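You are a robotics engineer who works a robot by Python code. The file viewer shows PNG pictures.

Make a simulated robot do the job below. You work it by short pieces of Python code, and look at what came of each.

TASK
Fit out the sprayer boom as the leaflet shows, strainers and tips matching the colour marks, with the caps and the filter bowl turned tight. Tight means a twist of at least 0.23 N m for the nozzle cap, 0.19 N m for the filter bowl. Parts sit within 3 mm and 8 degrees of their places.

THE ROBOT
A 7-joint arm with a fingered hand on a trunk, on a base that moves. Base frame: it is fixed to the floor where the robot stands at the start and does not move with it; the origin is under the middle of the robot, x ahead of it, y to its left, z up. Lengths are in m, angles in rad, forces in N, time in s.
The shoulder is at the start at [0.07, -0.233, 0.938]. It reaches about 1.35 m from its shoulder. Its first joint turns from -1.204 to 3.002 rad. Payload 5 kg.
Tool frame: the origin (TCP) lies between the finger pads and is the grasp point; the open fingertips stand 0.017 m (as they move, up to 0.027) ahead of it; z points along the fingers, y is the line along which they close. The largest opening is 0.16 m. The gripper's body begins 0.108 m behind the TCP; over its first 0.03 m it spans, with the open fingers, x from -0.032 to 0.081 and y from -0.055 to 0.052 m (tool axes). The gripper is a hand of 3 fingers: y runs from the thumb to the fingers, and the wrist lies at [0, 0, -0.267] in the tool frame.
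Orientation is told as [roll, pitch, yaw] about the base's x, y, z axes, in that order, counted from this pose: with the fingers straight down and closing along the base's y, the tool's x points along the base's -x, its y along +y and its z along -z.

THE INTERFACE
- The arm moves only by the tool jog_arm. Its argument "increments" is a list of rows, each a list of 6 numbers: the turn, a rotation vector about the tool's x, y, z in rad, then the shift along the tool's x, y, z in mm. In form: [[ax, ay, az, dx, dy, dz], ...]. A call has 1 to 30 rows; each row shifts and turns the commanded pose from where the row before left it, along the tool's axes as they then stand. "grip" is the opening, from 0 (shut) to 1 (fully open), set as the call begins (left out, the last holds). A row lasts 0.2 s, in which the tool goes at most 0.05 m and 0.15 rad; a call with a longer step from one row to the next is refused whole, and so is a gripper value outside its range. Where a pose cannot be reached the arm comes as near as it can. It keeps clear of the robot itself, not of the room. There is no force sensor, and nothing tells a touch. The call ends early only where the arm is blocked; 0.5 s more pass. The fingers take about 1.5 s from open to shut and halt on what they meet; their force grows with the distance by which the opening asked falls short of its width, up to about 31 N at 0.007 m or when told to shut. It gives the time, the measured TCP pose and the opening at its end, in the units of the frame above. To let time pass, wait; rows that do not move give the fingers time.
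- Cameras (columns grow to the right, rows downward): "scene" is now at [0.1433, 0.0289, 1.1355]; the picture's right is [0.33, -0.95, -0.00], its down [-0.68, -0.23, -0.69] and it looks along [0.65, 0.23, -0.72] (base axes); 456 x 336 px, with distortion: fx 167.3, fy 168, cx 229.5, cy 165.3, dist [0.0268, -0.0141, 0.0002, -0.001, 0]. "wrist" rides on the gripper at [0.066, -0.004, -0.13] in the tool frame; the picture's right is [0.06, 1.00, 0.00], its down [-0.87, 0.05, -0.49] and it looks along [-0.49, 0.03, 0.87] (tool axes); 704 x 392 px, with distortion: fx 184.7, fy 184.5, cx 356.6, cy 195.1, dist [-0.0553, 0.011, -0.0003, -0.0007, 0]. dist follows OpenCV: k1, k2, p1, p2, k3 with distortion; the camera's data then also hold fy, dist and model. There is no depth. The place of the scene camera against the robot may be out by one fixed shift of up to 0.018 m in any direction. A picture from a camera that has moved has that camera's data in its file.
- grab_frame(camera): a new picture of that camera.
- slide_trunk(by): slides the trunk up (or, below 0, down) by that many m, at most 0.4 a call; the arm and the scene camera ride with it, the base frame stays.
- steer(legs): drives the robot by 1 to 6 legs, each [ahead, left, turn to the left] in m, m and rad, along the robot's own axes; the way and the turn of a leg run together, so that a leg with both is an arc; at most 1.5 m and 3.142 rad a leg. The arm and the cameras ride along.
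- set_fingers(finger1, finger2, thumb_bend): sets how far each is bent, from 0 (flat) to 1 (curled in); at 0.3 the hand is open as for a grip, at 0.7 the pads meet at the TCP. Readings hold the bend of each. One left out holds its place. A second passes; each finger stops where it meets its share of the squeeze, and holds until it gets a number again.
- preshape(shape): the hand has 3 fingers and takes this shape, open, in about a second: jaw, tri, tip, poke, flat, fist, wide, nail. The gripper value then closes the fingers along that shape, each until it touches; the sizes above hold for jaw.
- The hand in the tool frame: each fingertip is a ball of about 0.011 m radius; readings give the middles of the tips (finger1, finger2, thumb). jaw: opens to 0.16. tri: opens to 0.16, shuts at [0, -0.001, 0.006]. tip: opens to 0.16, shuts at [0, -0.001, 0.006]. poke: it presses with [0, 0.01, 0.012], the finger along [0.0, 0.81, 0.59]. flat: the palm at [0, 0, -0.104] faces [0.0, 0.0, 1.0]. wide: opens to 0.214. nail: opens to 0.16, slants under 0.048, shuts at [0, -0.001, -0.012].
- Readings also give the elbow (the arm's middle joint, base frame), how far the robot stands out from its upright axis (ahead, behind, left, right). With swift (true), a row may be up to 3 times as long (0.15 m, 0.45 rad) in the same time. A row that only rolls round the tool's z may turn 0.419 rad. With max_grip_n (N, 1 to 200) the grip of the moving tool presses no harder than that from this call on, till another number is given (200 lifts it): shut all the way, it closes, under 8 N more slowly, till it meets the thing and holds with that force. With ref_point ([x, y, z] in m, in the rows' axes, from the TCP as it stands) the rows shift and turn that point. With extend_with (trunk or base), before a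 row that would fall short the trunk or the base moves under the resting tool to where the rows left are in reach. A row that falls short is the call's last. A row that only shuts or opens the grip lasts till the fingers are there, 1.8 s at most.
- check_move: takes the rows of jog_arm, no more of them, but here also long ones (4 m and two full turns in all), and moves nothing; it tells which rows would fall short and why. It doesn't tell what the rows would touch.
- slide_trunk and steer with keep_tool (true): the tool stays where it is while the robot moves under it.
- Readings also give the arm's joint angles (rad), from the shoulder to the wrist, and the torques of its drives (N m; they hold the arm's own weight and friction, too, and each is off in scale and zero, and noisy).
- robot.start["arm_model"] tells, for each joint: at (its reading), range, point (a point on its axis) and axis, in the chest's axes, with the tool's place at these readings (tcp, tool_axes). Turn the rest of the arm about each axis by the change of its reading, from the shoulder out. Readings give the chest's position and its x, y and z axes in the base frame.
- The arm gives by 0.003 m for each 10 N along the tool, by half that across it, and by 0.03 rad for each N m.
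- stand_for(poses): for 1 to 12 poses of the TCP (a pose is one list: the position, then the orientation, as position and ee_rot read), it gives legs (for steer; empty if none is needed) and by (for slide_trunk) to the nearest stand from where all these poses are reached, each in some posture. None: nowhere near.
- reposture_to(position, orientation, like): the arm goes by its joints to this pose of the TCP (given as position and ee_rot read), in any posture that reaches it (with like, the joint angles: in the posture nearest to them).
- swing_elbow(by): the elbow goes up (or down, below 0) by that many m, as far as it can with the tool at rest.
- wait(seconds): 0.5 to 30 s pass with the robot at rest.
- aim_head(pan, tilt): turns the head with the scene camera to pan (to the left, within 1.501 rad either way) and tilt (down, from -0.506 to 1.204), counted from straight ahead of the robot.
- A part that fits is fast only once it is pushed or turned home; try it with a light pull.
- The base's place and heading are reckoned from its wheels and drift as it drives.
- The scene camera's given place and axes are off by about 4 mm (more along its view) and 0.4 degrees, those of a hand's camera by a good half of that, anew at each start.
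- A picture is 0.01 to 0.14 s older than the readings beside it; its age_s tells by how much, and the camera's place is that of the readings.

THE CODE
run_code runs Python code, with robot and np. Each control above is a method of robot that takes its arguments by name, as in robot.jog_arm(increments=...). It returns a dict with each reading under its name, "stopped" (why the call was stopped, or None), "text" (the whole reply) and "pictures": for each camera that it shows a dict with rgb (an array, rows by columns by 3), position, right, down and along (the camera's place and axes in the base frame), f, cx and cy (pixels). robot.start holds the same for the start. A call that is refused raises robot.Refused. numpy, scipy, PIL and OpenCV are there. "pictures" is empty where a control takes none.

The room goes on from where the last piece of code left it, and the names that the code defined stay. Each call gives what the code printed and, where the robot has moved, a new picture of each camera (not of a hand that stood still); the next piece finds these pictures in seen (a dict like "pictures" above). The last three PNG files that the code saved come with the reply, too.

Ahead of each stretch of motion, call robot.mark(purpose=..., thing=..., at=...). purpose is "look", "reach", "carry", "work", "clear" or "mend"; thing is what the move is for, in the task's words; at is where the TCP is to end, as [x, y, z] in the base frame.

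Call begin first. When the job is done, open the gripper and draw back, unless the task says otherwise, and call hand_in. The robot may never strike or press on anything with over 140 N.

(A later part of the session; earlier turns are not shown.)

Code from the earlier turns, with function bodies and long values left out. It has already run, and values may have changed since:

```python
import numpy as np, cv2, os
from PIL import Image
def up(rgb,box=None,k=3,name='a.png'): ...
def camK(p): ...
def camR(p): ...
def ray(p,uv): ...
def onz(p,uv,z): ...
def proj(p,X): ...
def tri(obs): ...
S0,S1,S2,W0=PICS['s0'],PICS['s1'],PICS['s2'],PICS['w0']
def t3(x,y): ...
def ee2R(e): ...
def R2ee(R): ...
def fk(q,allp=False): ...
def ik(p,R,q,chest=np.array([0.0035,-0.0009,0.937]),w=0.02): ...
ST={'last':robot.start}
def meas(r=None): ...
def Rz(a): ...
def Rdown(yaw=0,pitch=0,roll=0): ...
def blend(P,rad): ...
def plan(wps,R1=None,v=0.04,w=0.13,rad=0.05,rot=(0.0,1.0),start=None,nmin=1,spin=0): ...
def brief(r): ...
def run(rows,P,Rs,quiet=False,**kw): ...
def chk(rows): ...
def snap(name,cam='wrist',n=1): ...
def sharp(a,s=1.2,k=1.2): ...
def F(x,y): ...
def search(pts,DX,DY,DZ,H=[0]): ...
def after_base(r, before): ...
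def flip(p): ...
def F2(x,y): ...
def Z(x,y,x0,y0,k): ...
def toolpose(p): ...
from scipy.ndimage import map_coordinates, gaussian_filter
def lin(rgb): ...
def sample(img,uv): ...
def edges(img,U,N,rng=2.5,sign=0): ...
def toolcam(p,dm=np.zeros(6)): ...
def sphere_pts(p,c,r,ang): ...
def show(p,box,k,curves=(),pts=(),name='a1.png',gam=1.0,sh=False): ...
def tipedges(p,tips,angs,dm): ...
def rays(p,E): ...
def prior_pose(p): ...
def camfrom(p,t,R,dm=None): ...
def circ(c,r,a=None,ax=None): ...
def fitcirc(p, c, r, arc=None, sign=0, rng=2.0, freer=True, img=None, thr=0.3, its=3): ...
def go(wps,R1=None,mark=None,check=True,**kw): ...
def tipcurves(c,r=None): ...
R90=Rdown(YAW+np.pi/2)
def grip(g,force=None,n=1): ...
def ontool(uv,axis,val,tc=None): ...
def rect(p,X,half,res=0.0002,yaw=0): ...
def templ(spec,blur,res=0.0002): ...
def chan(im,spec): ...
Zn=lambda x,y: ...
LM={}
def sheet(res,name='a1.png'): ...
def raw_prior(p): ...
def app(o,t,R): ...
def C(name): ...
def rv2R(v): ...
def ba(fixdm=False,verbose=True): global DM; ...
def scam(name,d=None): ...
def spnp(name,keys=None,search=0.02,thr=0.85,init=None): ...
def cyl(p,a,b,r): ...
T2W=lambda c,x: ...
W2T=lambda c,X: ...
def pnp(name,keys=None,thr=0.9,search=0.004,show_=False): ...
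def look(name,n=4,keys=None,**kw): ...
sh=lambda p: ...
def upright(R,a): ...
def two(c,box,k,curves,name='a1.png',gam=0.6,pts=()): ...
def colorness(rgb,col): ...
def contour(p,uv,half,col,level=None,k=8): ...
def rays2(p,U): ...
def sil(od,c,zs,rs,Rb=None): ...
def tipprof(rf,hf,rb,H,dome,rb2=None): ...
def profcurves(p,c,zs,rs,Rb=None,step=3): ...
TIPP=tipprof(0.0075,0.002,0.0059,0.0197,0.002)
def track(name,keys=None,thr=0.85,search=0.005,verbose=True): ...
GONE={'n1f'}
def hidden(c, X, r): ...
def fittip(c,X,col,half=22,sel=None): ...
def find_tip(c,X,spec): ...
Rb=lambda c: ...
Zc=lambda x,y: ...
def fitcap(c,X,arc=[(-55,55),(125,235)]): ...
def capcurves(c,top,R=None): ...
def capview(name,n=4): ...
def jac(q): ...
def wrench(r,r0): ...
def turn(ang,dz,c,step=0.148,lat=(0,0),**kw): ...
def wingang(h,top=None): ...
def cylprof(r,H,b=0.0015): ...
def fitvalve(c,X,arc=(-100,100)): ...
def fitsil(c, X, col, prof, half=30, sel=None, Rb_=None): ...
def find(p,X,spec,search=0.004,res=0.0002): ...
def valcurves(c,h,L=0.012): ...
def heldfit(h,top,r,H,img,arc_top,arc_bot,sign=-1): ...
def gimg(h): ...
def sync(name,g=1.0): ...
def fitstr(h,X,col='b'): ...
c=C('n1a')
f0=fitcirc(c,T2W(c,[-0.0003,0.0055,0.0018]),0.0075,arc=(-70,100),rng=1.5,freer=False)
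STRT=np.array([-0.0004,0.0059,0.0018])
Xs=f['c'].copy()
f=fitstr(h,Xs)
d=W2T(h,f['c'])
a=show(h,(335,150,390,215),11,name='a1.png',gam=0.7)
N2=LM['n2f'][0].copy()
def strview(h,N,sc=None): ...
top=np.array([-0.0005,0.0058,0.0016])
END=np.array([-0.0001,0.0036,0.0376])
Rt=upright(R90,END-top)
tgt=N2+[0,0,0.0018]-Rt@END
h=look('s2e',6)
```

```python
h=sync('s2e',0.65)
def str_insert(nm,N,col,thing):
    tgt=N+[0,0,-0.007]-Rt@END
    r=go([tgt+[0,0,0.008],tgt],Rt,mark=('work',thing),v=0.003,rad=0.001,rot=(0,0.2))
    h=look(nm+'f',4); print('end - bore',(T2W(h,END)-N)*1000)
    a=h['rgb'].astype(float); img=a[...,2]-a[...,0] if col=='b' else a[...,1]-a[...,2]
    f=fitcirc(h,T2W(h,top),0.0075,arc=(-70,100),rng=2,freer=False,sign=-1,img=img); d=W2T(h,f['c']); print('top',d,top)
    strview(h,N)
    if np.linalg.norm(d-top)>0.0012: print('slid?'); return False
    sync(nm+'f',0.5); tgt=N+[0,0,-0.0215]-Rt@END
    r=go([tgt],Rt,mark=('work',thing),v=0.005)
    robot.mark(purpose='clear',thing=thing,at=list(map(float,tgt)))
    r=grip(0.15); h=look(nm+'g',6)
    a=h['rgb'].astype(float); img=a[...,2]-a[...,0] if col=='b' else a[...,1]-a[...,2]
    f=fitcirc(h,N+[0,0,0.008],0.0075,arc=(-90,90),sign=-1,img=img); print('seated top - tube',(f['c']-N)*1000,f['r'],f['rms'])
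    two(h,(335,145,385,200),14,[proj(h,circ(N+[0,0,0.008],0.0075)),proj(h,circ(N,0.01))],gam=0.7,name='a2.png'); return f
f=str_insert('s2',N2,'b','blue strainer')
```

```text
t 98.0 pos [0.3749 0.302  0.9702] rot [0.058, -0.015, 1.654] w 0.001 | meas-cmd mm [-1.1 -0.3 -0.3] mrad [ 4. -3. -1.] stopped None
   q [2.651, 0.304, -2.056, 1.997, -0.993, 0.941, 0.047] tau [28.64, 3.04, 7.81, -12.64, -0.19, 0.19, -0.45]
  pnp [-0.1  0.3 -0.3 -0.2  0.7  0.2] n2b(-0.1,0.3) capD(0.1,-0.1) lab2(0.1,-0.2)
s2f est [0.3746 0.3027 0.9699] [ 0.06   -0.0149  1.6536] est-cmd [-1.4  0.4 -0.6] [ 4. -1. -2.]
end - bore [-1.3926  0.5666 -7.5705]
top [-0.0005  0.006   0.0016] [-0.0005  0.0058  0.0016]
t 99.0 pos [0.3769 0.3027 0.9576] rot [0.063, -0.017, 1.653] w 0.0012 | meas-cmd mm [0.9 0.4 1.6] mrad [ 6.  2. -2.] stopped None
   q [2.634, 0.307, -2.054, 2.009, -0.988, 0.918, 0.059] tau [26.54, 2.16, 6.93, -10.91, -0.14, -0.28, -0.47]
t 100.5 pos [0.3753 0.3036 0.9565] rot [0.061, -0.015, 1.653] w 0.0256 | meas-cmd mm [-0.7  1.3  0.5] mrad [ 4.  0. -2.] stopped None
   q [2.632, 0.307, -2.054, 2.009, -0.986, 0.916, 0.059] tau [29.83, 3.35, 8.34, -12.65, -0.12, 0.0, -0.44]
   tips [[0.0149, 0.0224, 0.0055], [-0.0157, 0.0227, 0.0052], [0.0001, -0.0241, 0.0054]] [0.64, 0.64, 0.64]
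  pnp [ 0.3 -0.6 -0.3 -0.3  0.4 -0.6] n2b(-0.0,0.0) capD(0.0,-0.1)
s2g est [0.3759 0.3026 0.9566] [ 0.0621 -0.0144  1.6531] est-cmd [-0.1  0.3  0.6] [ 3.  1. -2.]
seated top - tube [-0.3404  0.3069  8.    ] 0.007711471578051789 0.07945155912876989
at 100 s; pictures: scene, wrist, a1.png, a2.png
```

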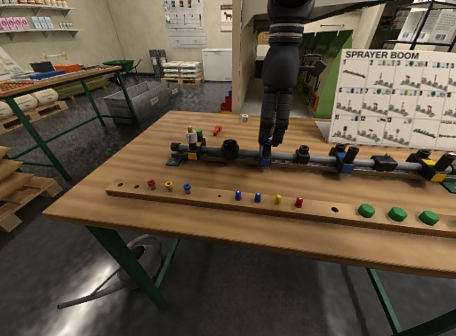

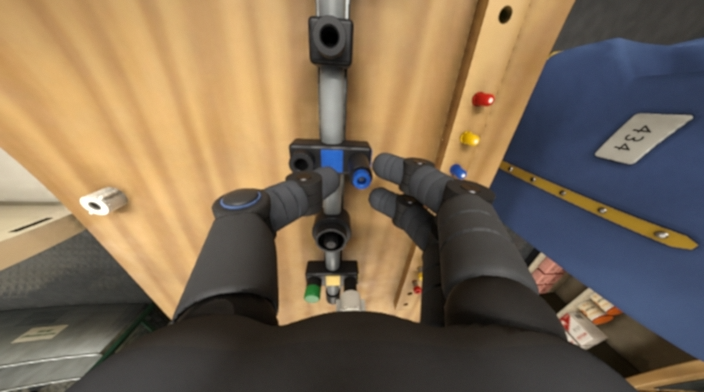

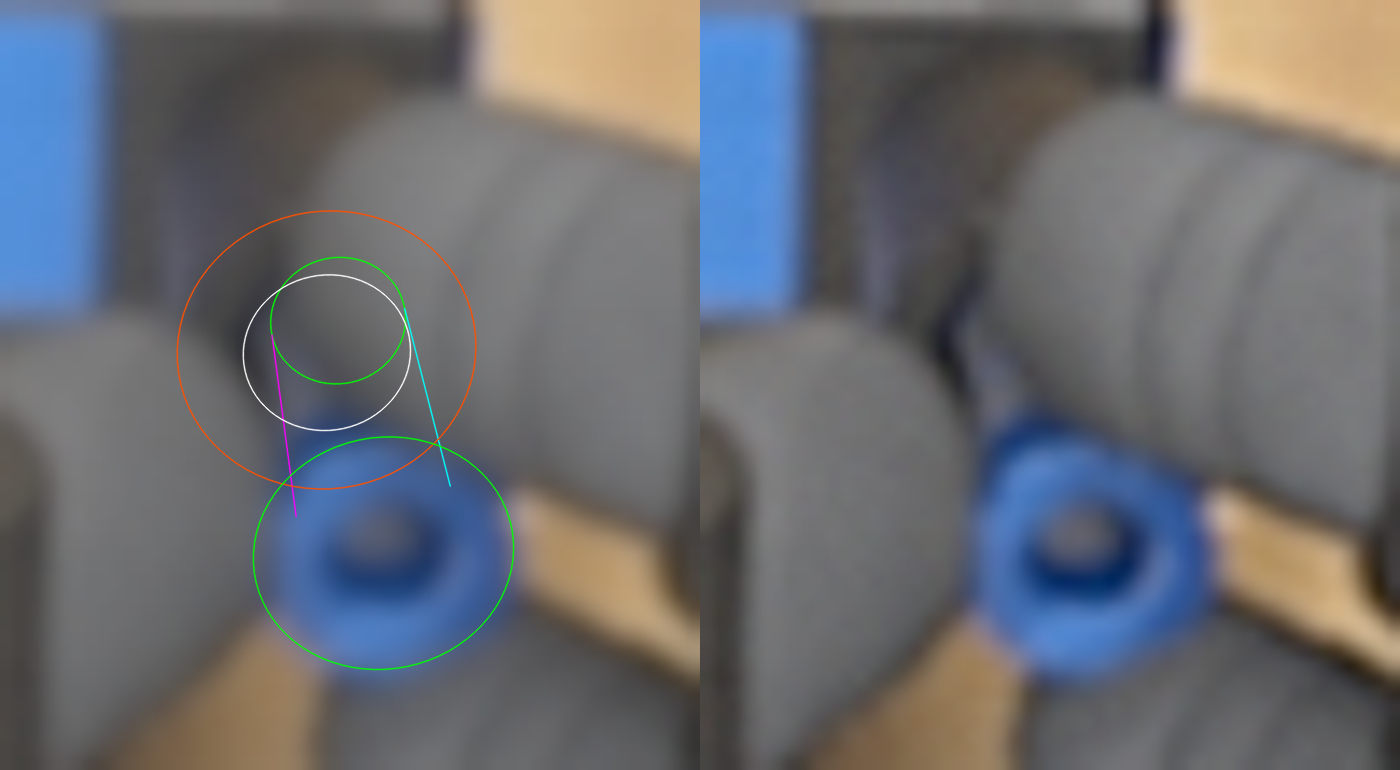

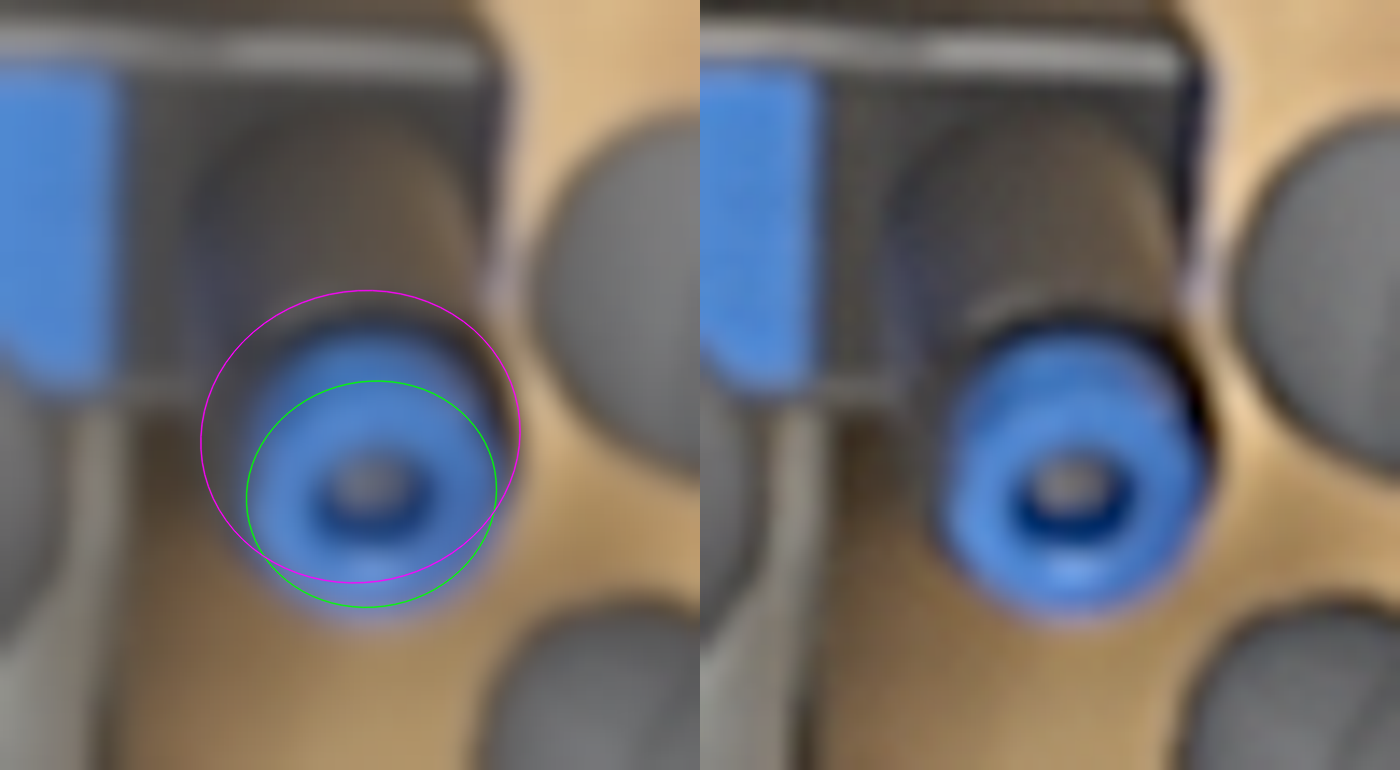

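```python
ST2=f['c'].copy()
PIN=np.array([-0.0073,0.0008,0.0186])
def tip_reach(nm,prev,key,col,thing,X=None,via=None):
    h=sync(prev,0.6); X=LM[key][0]-[0,0,0.008] if X is None else X
    tgt=X-R90@PIN+[0,0,0.028]
    r=go([h['t']+[0,0,0.032],tgt+[0.02,0,0.06] if via is None else via,tgt],R90,mark=('reach',thing),grip=0.14,v=0.035,rad=0.03)
    h=look(nm+'a',4); v0=proj(h,X+[0,0,0.008])[0][1]
    Xt,U,e=fittip(h,X,col,sel=(lambda U:U[:,1]<v0+1) if col=='y' else None); print(Xt,e,X)
    sync(nm+'a',0.7); tgt=Xt-R90@PIN
    r=go([tgt+[0,0,0.012],tgt],R90,mark=('reach',thing),grip=0.1,v=0.012,rad=0.01)
    h=look(nm+'b',4); v0=proj(h,Xt+[0,0,0.008])[0][1]
    Xt2,U,e=fittip(h,Xt,col,sel=(lambda U:U[:,1]<v0+1) if col=='y' else None); print(Xt2,e,'in hand',W2T(h,Xt2)*1000)
    two(h,(325,160,385,220),12,profcurves(h,Xt2,*TIPP),pts=[U],gam=0.8); return h,Xt2
def tip_close(nm,h,Xt,key):
    a=show(h,(325,160,385,220),12,profcurves(h,Xt,*TIPP),name=None,gam=0.8)
    GONE.add(key); r=grip(0,5); h=look(nm+'d',4)
    b=show(h,(325,160,385,220),12,profcurves(h,Xt,*TIPP),name=None,gam=0.8); Image.fromarray(np.hstack([a,b])).save('a1.png'); return h
h,Xt=tip_reach('t2','s2g','tB0','b','blue tip')
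if np.abs(W2T(h,Xt)-PIN)[:2].max()<0.001: h=tip_close('t2',h,Xt,'tB0')
```

```text
t 102.6 pos [0.2351 0.3429 0.918 ] rot [0.005, 0.004, 1.657] w 0.0215 | meas-cmd mm [-0.2  0.7  0. ] mrad [-4.  5.  1.] stopped None
   q [2.635, 0.3, -1.824, 2.276, -0.888, 0.808, 0.466] tau [23.13, 4.68, 6.87, -12.29, -0.07, -0.03, -0.49]
  pnp [-0.2 -0.  -0.  -0.1 -0.   0.7] sY1(0.1,-0.1) sB1(0.1,-0.0) tB0(-0.0,0.2) tB1(-0.1,-0.1)
t2a est [0.2353 0.3431 0.9175] [0.004  0.0045 1.6581] est-cmd [-0.   1.  -0.5] [-5.  4.  2.]
[0.2339 0.3492 0.8714] 0.2010252730087217 [0.2339 0.3494 0.8714]
t 103.8 pos [0.2365 0.3406 0.8908] rot [-0.003, 0.003, 1.65] w 0.0152 | meas-cmd mm [ 1.2 -1.4  0.8] mrad [-3. -3. -6.] stopped None
   q [2.604, 0.293, -1.836, 2.309, -0.874, 0.744, 0.497] tau [24.36, 4.91, 7.35, -11.61, -0.16, -0.21, -0.43]
  pnp [ 0.9 -0.7 -0.1 -0.  -0.   0.1] sB1(0.0,0.0) tB1(-0.1,-0.1)
t2b est [0.2366 0.3402 0.8904] [-0.0027  0.0025  1.6509] est-cmd [ 1.3 -1.7  0.4] [-2. -3. -5.]
[0.2335 0.3493 0.8714] 0.48982222707921463 in hand [-9.3605  2.4202 18.9948]
at 104 s; pictures: scene, wrist, a1.png
```

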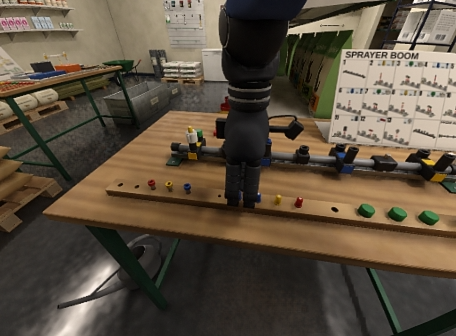

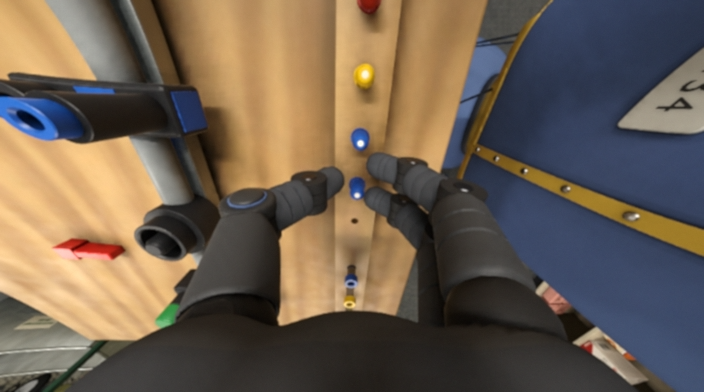

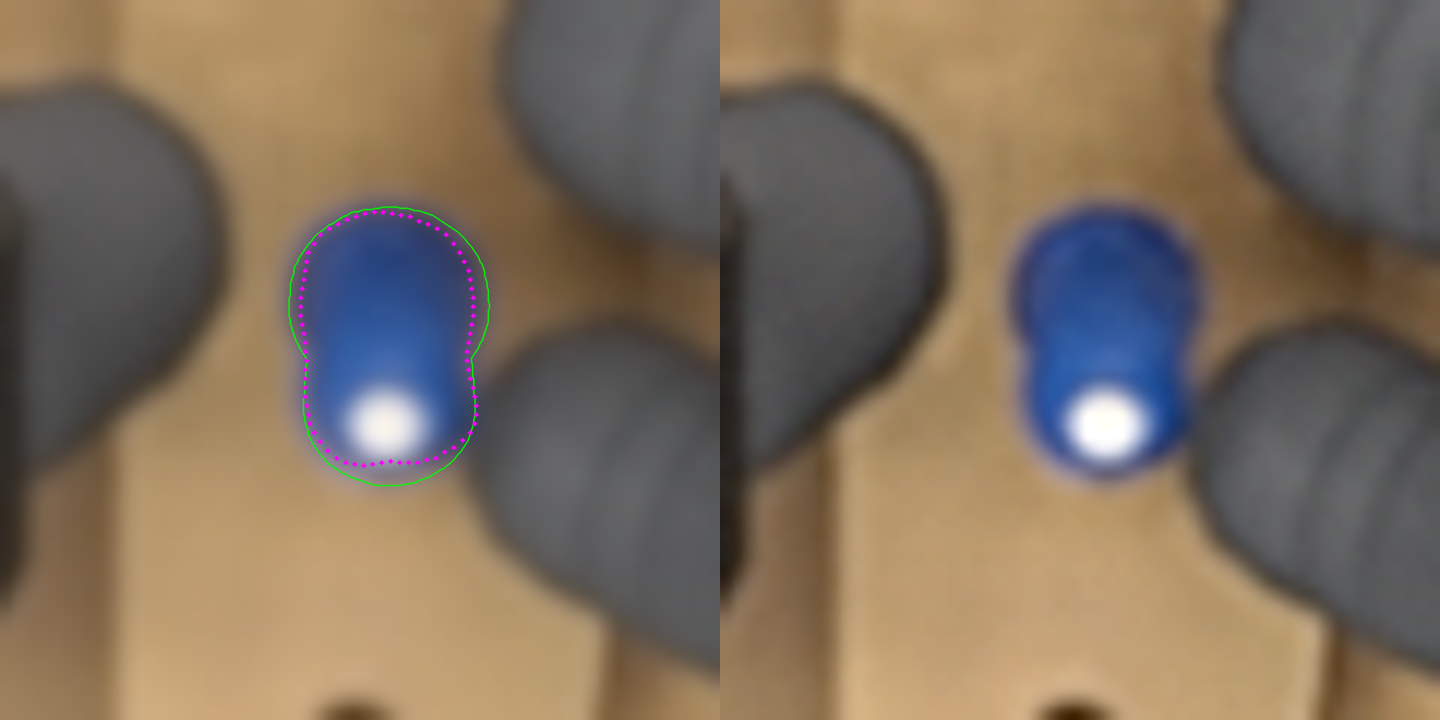

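```python
def nudge(nm,prev,X,T,thing,g=0.85,purpose='reach'):
    h=sync(prev,1.0); d=(X-h['R']@T-h['t'])*g
    r=go([h['t']+d],mark=(purpose,thing),nmin=2); return look(nm,4)
h=nudge('t2c','t2b',Xt,PIN,'blue tip')
Xt,U,e=fittip(h,Xt,'b'); print('in hand',W2T(h,Xt)*1000,e)
two(h,(325,160,385,220),12,profcurves(h,Xt,*TIPP),pts=[U],gam=0.8)
if np.abs(W2T(h,Xt)-PIN)[:2].max()<0.0012: h=tip_close('t2',h,Xt,'tB0')
```

```text
t 104.4 pos [0.2339 0.3413 0.8897] rot [-0.003, 0.003, 1.65] w 0.0152 | meas-cmd mm [-1.2 -0.6 -0.3] mrad [-0. -0. -1.] stopped None
   q [2.602, 0.29, -1.831, 2.309, -0.874, 0.744, 0.503] tau [24.11, 4.64, 7.51, -11.46, -0.15, -0.31, -0.42]
  pnp [ 0.7  0.1  0.1  0.1 -0.   0.1] sB1(-0.0,0.0) tB0(0.0,-0.0) tB1(-0.1,0.0)
t2c est [0.2349 0.3424 0.8894] [-0.0032  0.0026  1.6508] est-cmd [-0.2  0.5 -0.7] [-0. -1. -0.]
in hand [-7.1147  0.4423 18.0063] 0.31802419106557
t 105.5 pos [0.234  0.3414 0.8898] rot [-0.003, 0.003, 1.65] w 0.0039 | meas-cmd mm [-1.1 -0.5 -0.2] mrad [-0. -0. -1.] stopped None
   q [2.602, 0.29, -1.833, 2.309, -0.874, 0.744, 0.503] tau [24.62, 4.31, 7.44, -11.31, -0.23, -0.12, -0.45]
   tips [[0.0153, 0.0087, 0.0064], [-0.0151, 0.0142, 0.0076], [0.0004, -0.0153, 0.0058]] [0.71, 0.68, 0.69]
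  pnp [ 0.7 -0.   0.2  0.1 -0.   0.2] sB1(0.0,0.0) tB1(-0.1,-0.0)
t2d est [0.2351 0.3424 0.8895] [-0.0031  0.0024  1.651 ] est-cmd [-0.1  0.5 -0.5] [ 0. -0.  0.]
at 106 s; pictures: scene, wrist, a1.png
```

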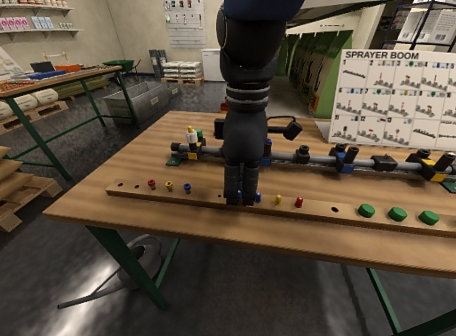

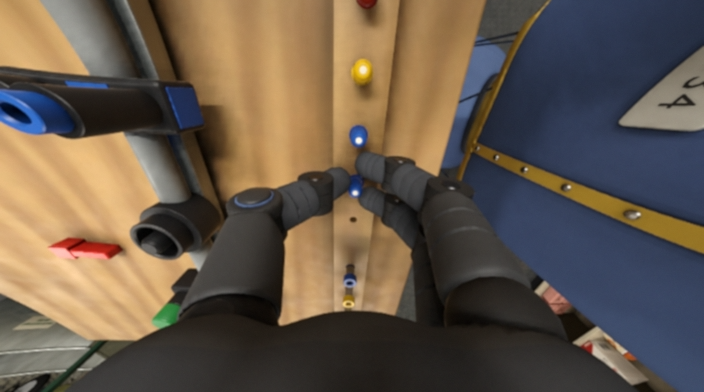

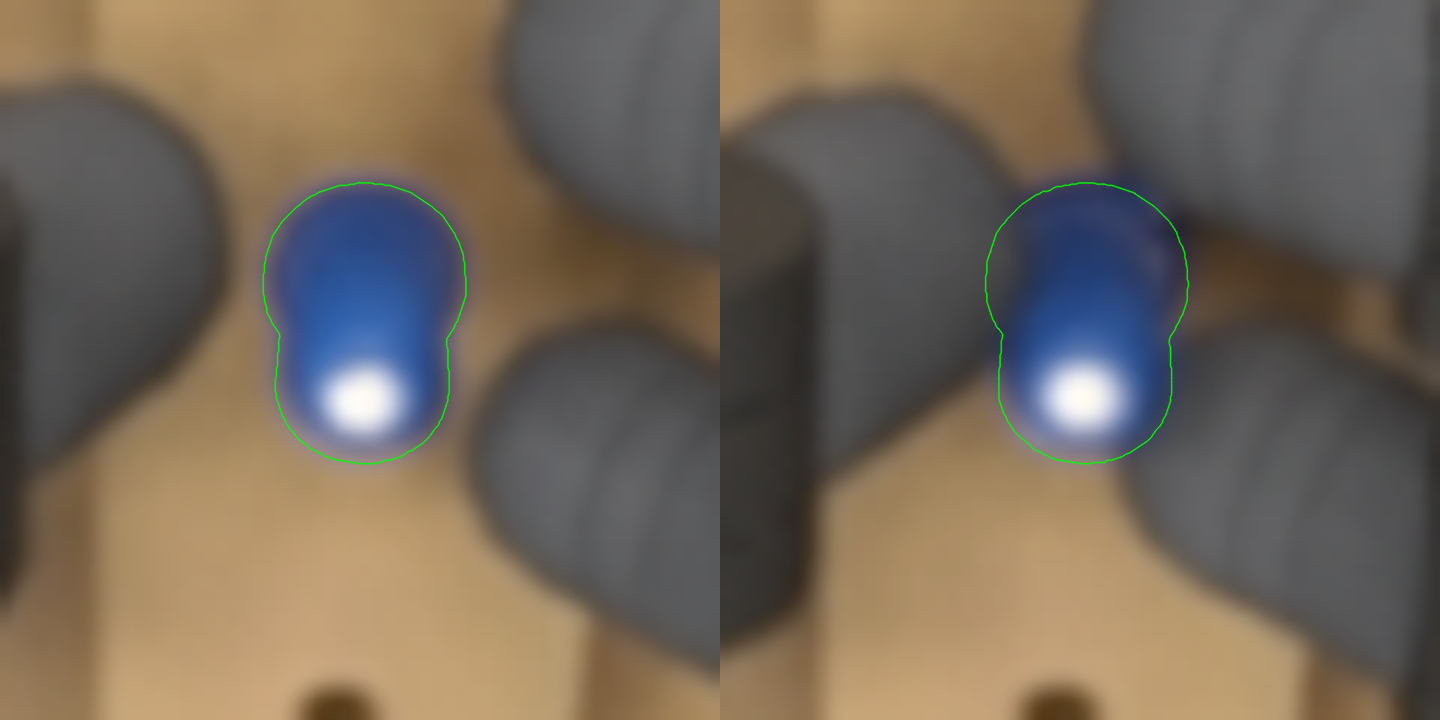

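```python
TB=W2T(h,Xt); print(TB)
def tip_carry(nm,prev,STx,thing,wps=None):
    h=sync(prev,0.5); tgt=STx+[0,0,0.012]-R90@TB
    r=go([h['t']+[0,0,0.095]]+(wps or [])+[tgt+[-0.012,0,0.014],tgt],R90,mark=('carry',thing),v=0.028,rad=0.03)
    return tip_view(nm,STx)
def tip_view(nm,STx,sc=True):
    h=look(nm,6); print('base - strainer',(T2W(h,TB)-STx)*1000)
    two(h,(325,155,385,215),12,profcurves(h,T2W(h,TB),*TIPP,Rb=Rb(h))+[proj(h,circ(STx,0.0075))],gam=0.8)
    if sc:
        snap(nm+'S','scene',n=6); c=scam(nm+'S',spnp(nm+'S',search=0.005)); u=proj(c,T2W(h,TB))[0].astype(int)
        two(c,(u[0]-15,u[1]-15,u[0]+15,u[1]+15),24,profcurves(c,T2W(h,TB),*TIPP,Rb=Rb(h))+[proj(c,circ(STx,0.0075)),proj(c,[T2W(h,TB),T2W(h,TB+[0,0,0.008])])],name='a2.png',gam=0.7)
    return h
h=tip_carry('t2e','t2d',ST2,'blue tip')
```

```text
[-0.0072  0.0006  0.0181]
t 107.9 pos [0.3708 0.2962 0.9787] rot [0.0, -0.005, 1.656] w 0.004 | meas-cmd mm [-0.2  0.6  0.4] mrad [5. 0. 0.] stopped None
   q [2.677, 0.321, -2.039, 2.03, -1.007, 0.897, 0.058] tau [27.89, 2.8, 7.89, -12.8, -0.08, -0.13, -0.46]
  pnp [ 0.2  0.3  0.4 -0.2  0.4  0.4] n2b(-0.0,0.2) gp(-0.2,-0.1) capD(0.0,-0.1) lab2(0.2,0.1)
t2e est [0.3704 0.2967 0.9786] [ 0.0004 -0.0044  1.6568] est-cmd [-0.6  1.2  0.3] [4. 1. 1.]
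base - strainer [-0.6562  1.2466 12.3551]
t2eS [14.2  1.8 -0.7 -0.1 -1.3 -4. ] screwL(0.3,-0.0) sR(0.0,-0.0) sY1(-0.1,0.0) sB1(-0.1,0.0) n4b(-0.0,-0.0) n3f(-0.0,0.0) n3b(0.1,-0.1) gp(0.1,0.1)
at 108 s; pictures: scene, wrist, a1.png, a2.png
```

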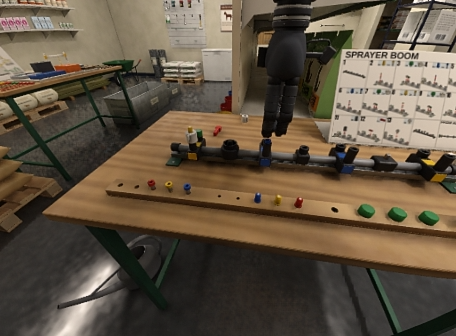

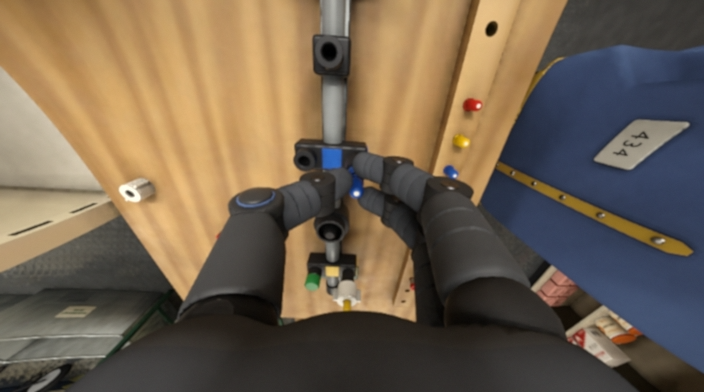

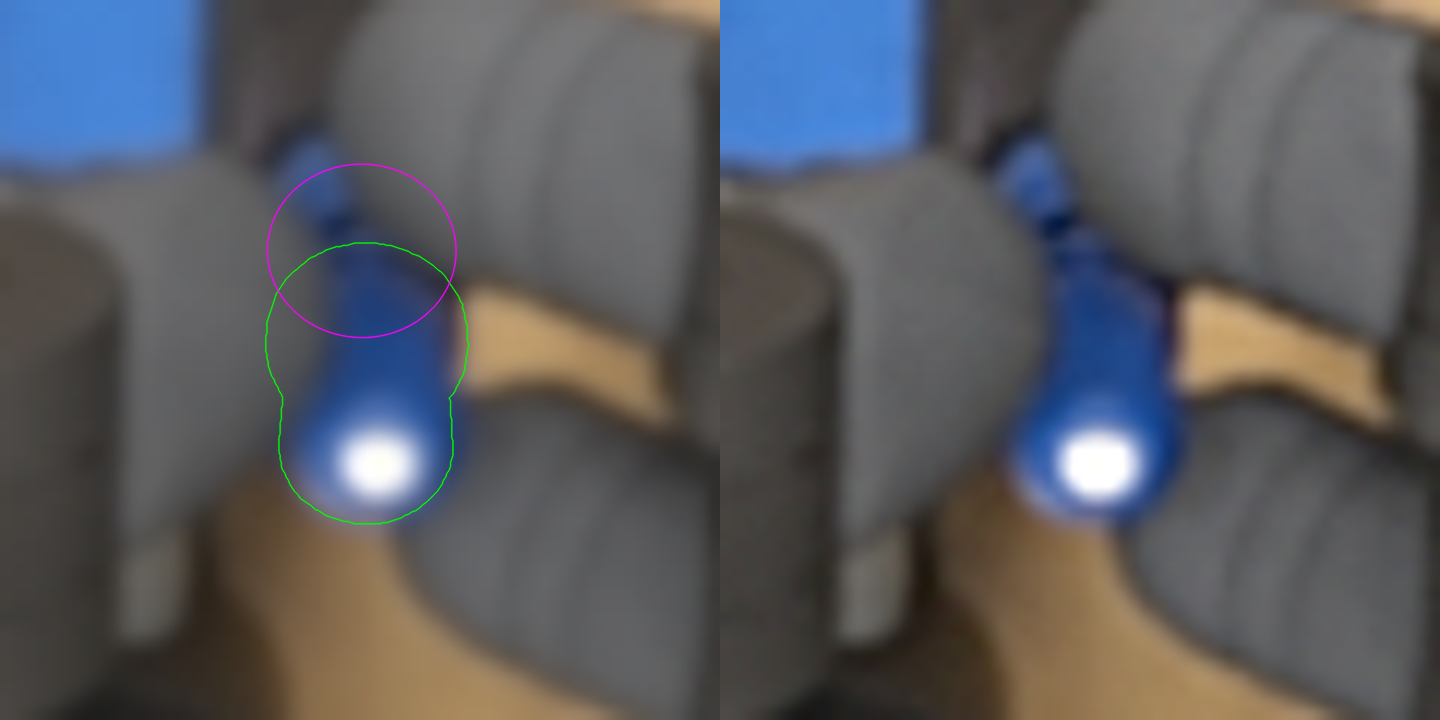

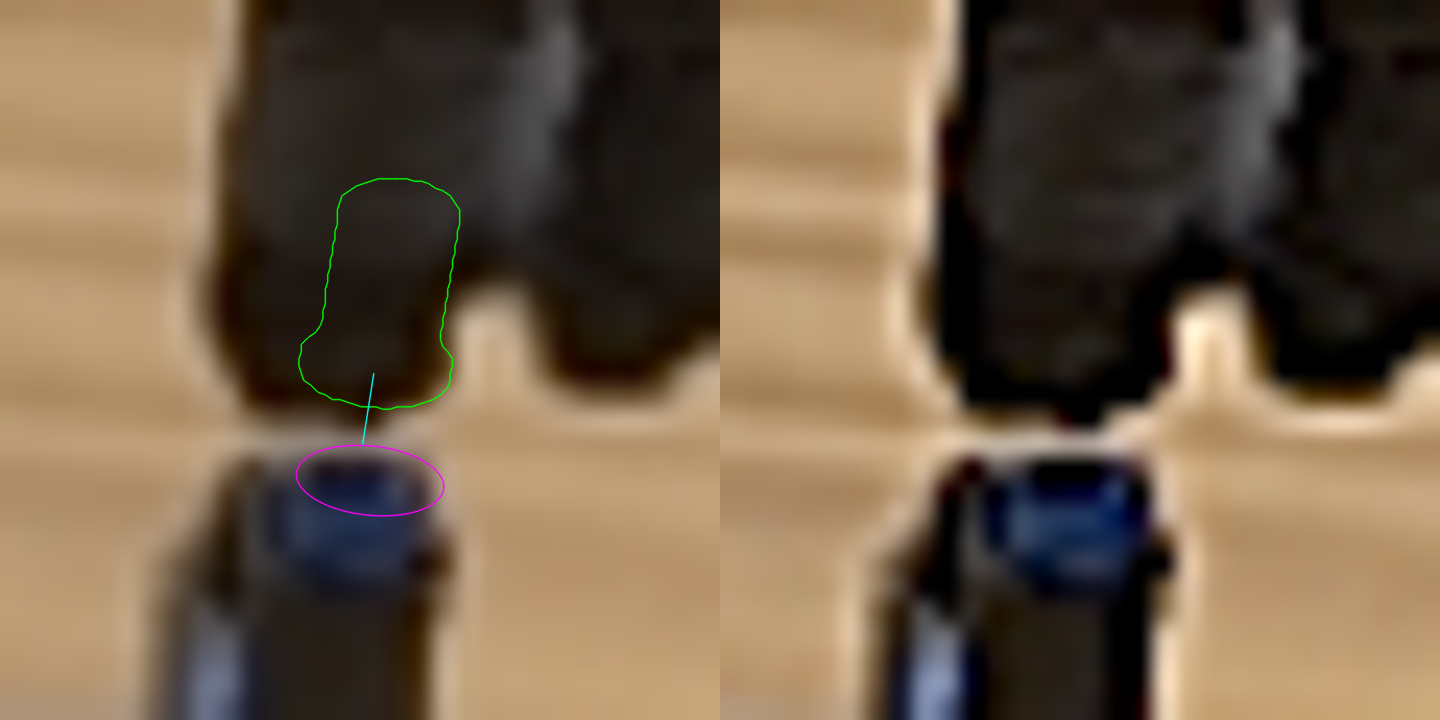

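```python
TB=TB+[0,-0.0002,0]
def tip_set(nm,prev,STx,thing):
    h=sync(prev,0.65); FREE=ST['last']; tgt=STx+[0,0,-0.0003]-R90@TB
    r=go([tgt+[0,0,0.009],tgt],R90,mark=('work',thing),v=0.004,rad=0.002,rot=(0,0.25)); wrench(r,FREE)
    return tip_view(nm,STx,False)
def tip_release(nm,STx,thing):
    robot.mark(purpose='clear',thing=thing,at=list(map(float,ST['cmd'][0])))
    r=grip(0.14); h=look(nm,6)
    two(h,(325,155,385,215),12,profcurves(h,STx,*TIPP),gam=0.8,name='a2.png'); return h
h=tip_set('t2f','t2e',ST2,'blue tip')
```

```text
t 109.1 pos [0.3716 0.2955 0.9661] rot [-0.004, -0.006, 1.655] w 0.0045 | meas-cmd mm [ 0.8 -0.1  0.1] mrad [ 6. -3. -1.] stopped None
   q [2.67, 0.321, -2.046, 2.047, -0.986, 0.874, 0.077] tau [26.06, 2.29, 7.26, -11.56, -0.08, -0.12, -0.43]
   push N [-0.1  0.1 -3.2] twist(cw) 0.03
  pnp [-0.5  0.1 -0.1 -0.   0.2  0.1] n2b(0.1,0.0) capD(0.0,0.0)
t2f est [0.3707 0.2966 0.9665] [-0.0026 -0.0061  1.6558] est-cmd [-0.2  1.1  0.5] [ 6. -2. -0.]
base - strainer [-0.1163  1.1745  0.2241]
at 109 s; pictures: scene, wrist, a1.png
```

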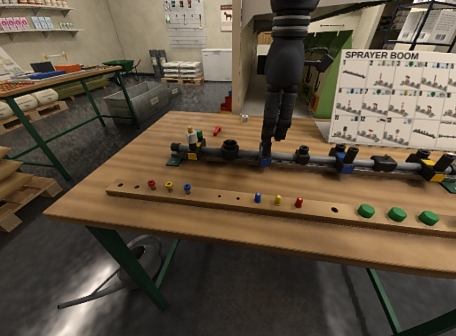

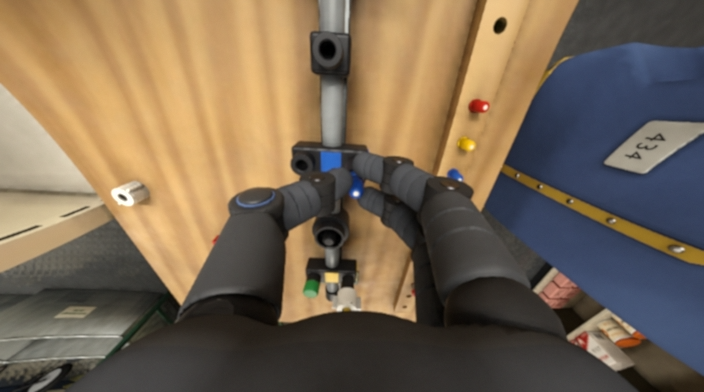

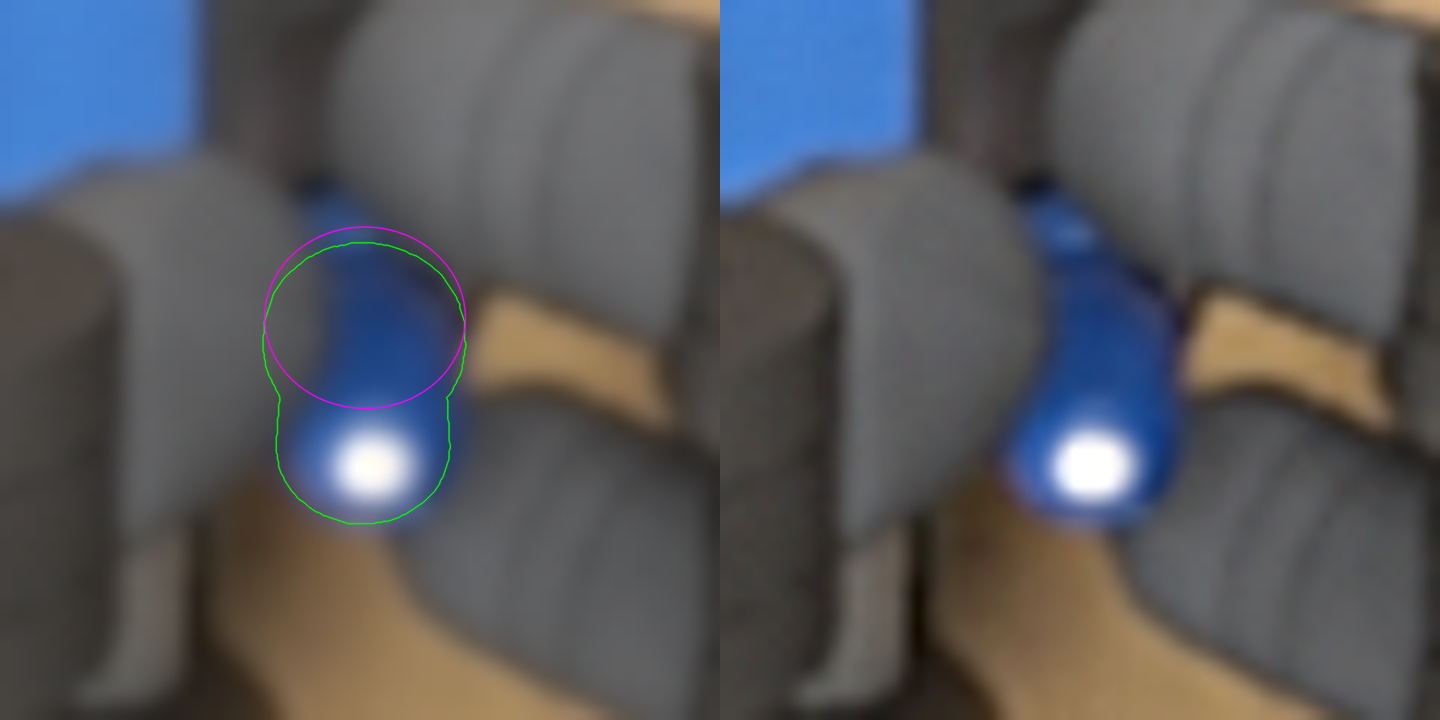

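```python
h=tip_release('t2g',ST2,'blue tip')
def wings_at(c,X):
    X=np.array(X)-[0,0,0.0015]; a=np.radians(np.arange(0,180,1.)); img=c['rgb'][...,2].astype(float); sc=0
    for rr in (0.0175,0.019):
        for o in (0,np.pi): sc=sc+sample(img,proj(c,circ(X,rr,a+o)))
    sc=gaussian_filter(sc,2,mode='wrap'); return float(np.degrees(a[sc.argmax()]))
for n in ['c1a','c1b','w0']: print(n,wings_at(C(n),LM['capD'][0]))
print('capA',wings_at(C('leaf'),LM['capA'][0]),LM['capD'][0])
c=C('c1b'); aw=np.radians(wings_at(c,LM['capD'][0]))
show(c,(20,15,170,115),8,[proj(c,circ(LM['capD'][0]-[0,0,0.0015],0.021,np.array([aw,aw+np.pi])))])
```

```text
t 110.3 pos [0.3704 0.2959 0.966 ] rot [-0.002, -0.004, 1.655] w 0.0233 | meas-cmd mm [-0.4  0.3 -0. ] mrad [ 4. -2. -1.] stopped None
   q [2.67, 0.321, -2.046, 2.047, -0.986, 0.873, 0.079] tau [27.8, 2.01, 7.7, -12.72, -0.15, -0.08, -0.46]
   tips [[0.015, 0.0213, 0.0064], [-0.015, 0.0211, 0.0059], [0.0001, -0.0226, 0.004]] [0.65, 0.65, 0.64]
  pnp [-0.2 -0.2  0.4 -0.2  0.3  1.4] n2b(0.3,0.2) gp(-0.2,-0.2) capD(0.1,0.0)
t2g est [0.3704 0.2962 0.9659] [-0.0018 -0.0044  1.6561] est-cmd [-0.5  0.6 -0.1] [ 5. -1.  0.]
c1a 47.0
c1b 47.0
w0 47.0
capA 166.0 [0.7044 0.4125 0.8759]
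at 110 s; pictures: scene, wrist, a2.png, a1.png
```

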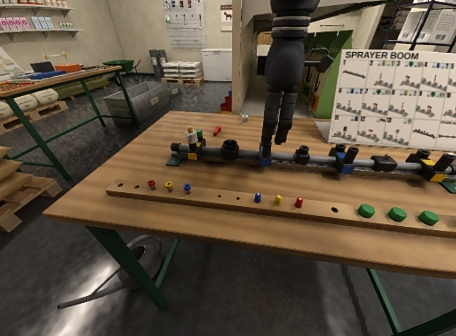

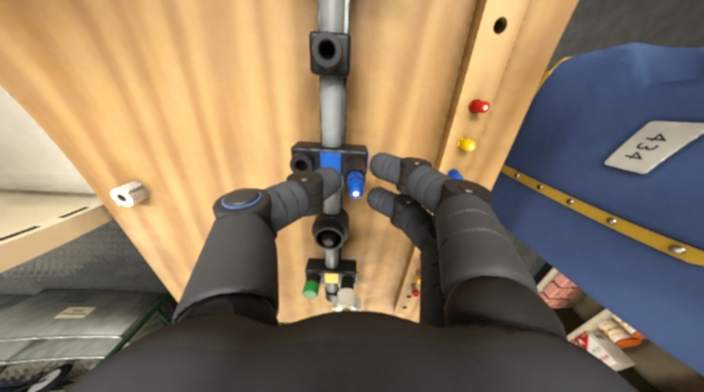

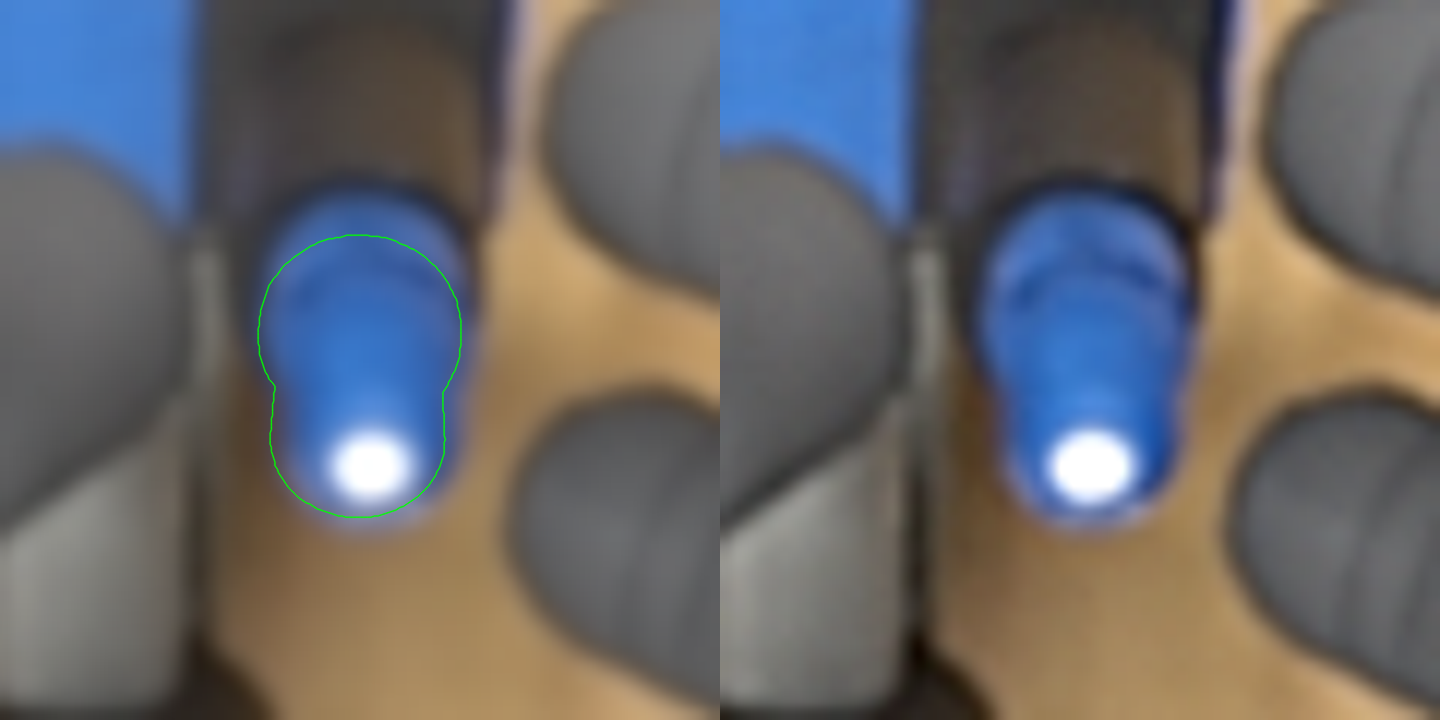

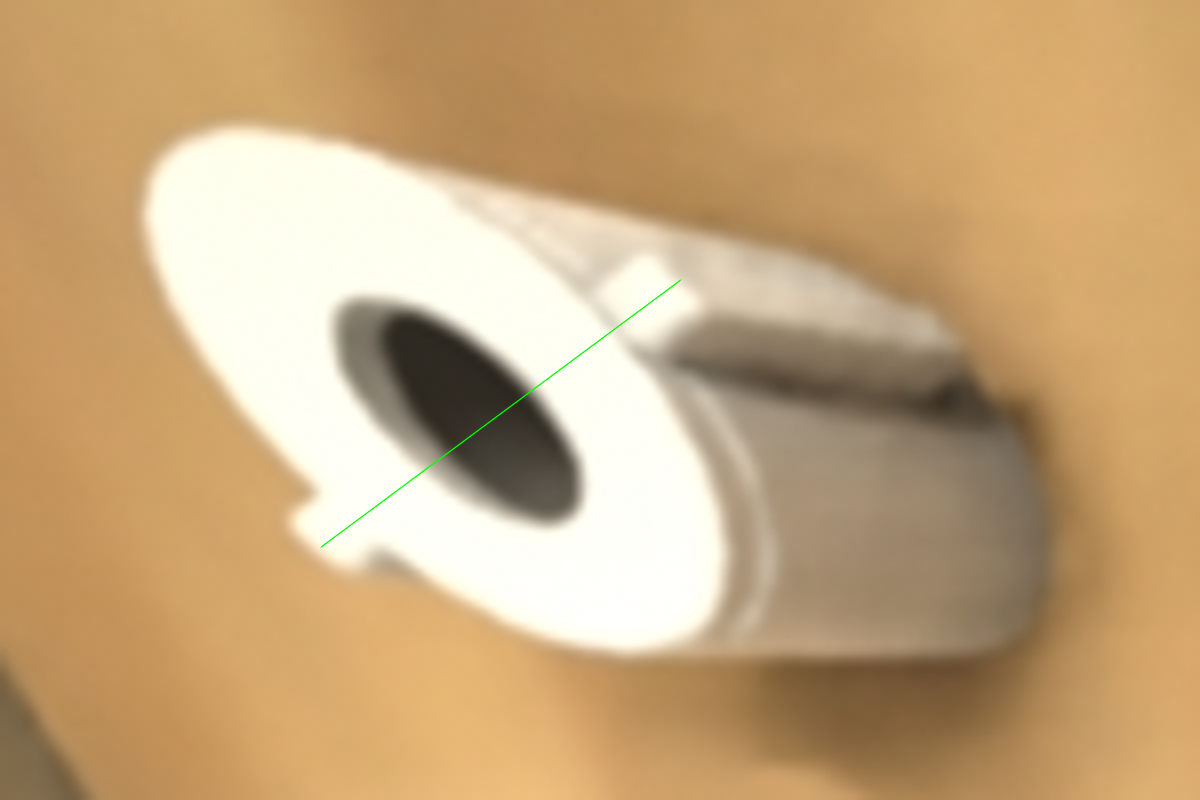

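```python
def vline(obs):
    A=[];b=[]
    for c,uv in obs:
        o,d=ray(c,uv); n=np.array([-d[1],d[0]]); n/=np.linalg.norm(n); A.append(n); b.append(n@o[:2])
    return np.linalg.lstsq(np.array(A),np.array(b),rcond=None)[0]
c0=C('w0'); cs=scam('t2eS'); s0=dict(S0); s0['position']=S0['position']+[0.0145,0,0]; s1=dict(S1); s1['position']=S1['position']+[0.0145,0,0]
print('post front edge',vline([(c0,(660,163)),(c0,(600,150)),(s0,t3(510,150)),(s1,t3(880,100))]))
print('table back edge',onz(c0,(400,137),0.8505),onz(c0,(690,134),0.8505))
up(c0['rgb'],(480,80,704,220),6,'a1.png'); up(cs['rgb'],(200,0,400,140),6,'a2.png')
Rc=Rdown(np.radians(35)); CAPT=np.array([-0.0005,0.004,-0.005])
h=sync('t2g',0.6); tgt=LM['capD'][0]-Rc@CAPT+[0,0,0.035]
rows,P,Rs=plan([h['t']+[0,0,0.035],tgt+[-0.05,-0.015,0.06],tgt,tgt-[0,0,0.035]],Rc,v=0.04,rad=0.035,rot=(0.12,0.8)); c=chk(rows)
```

```text
post front edge [0.7962 0.4854]
table back edge [0.8148 0.0816 0.8505] [0.761  0.746  0.8505]
every row is in reach
fingertips at the last pose, as now bent (base frame): [[0.682, 0.418, 0.863], [0.707, 0.435, 0.863], [0.72, 0.39, 0.865]]
at 110 s; pictures: scene, wrist, a1.png, a2.png
```

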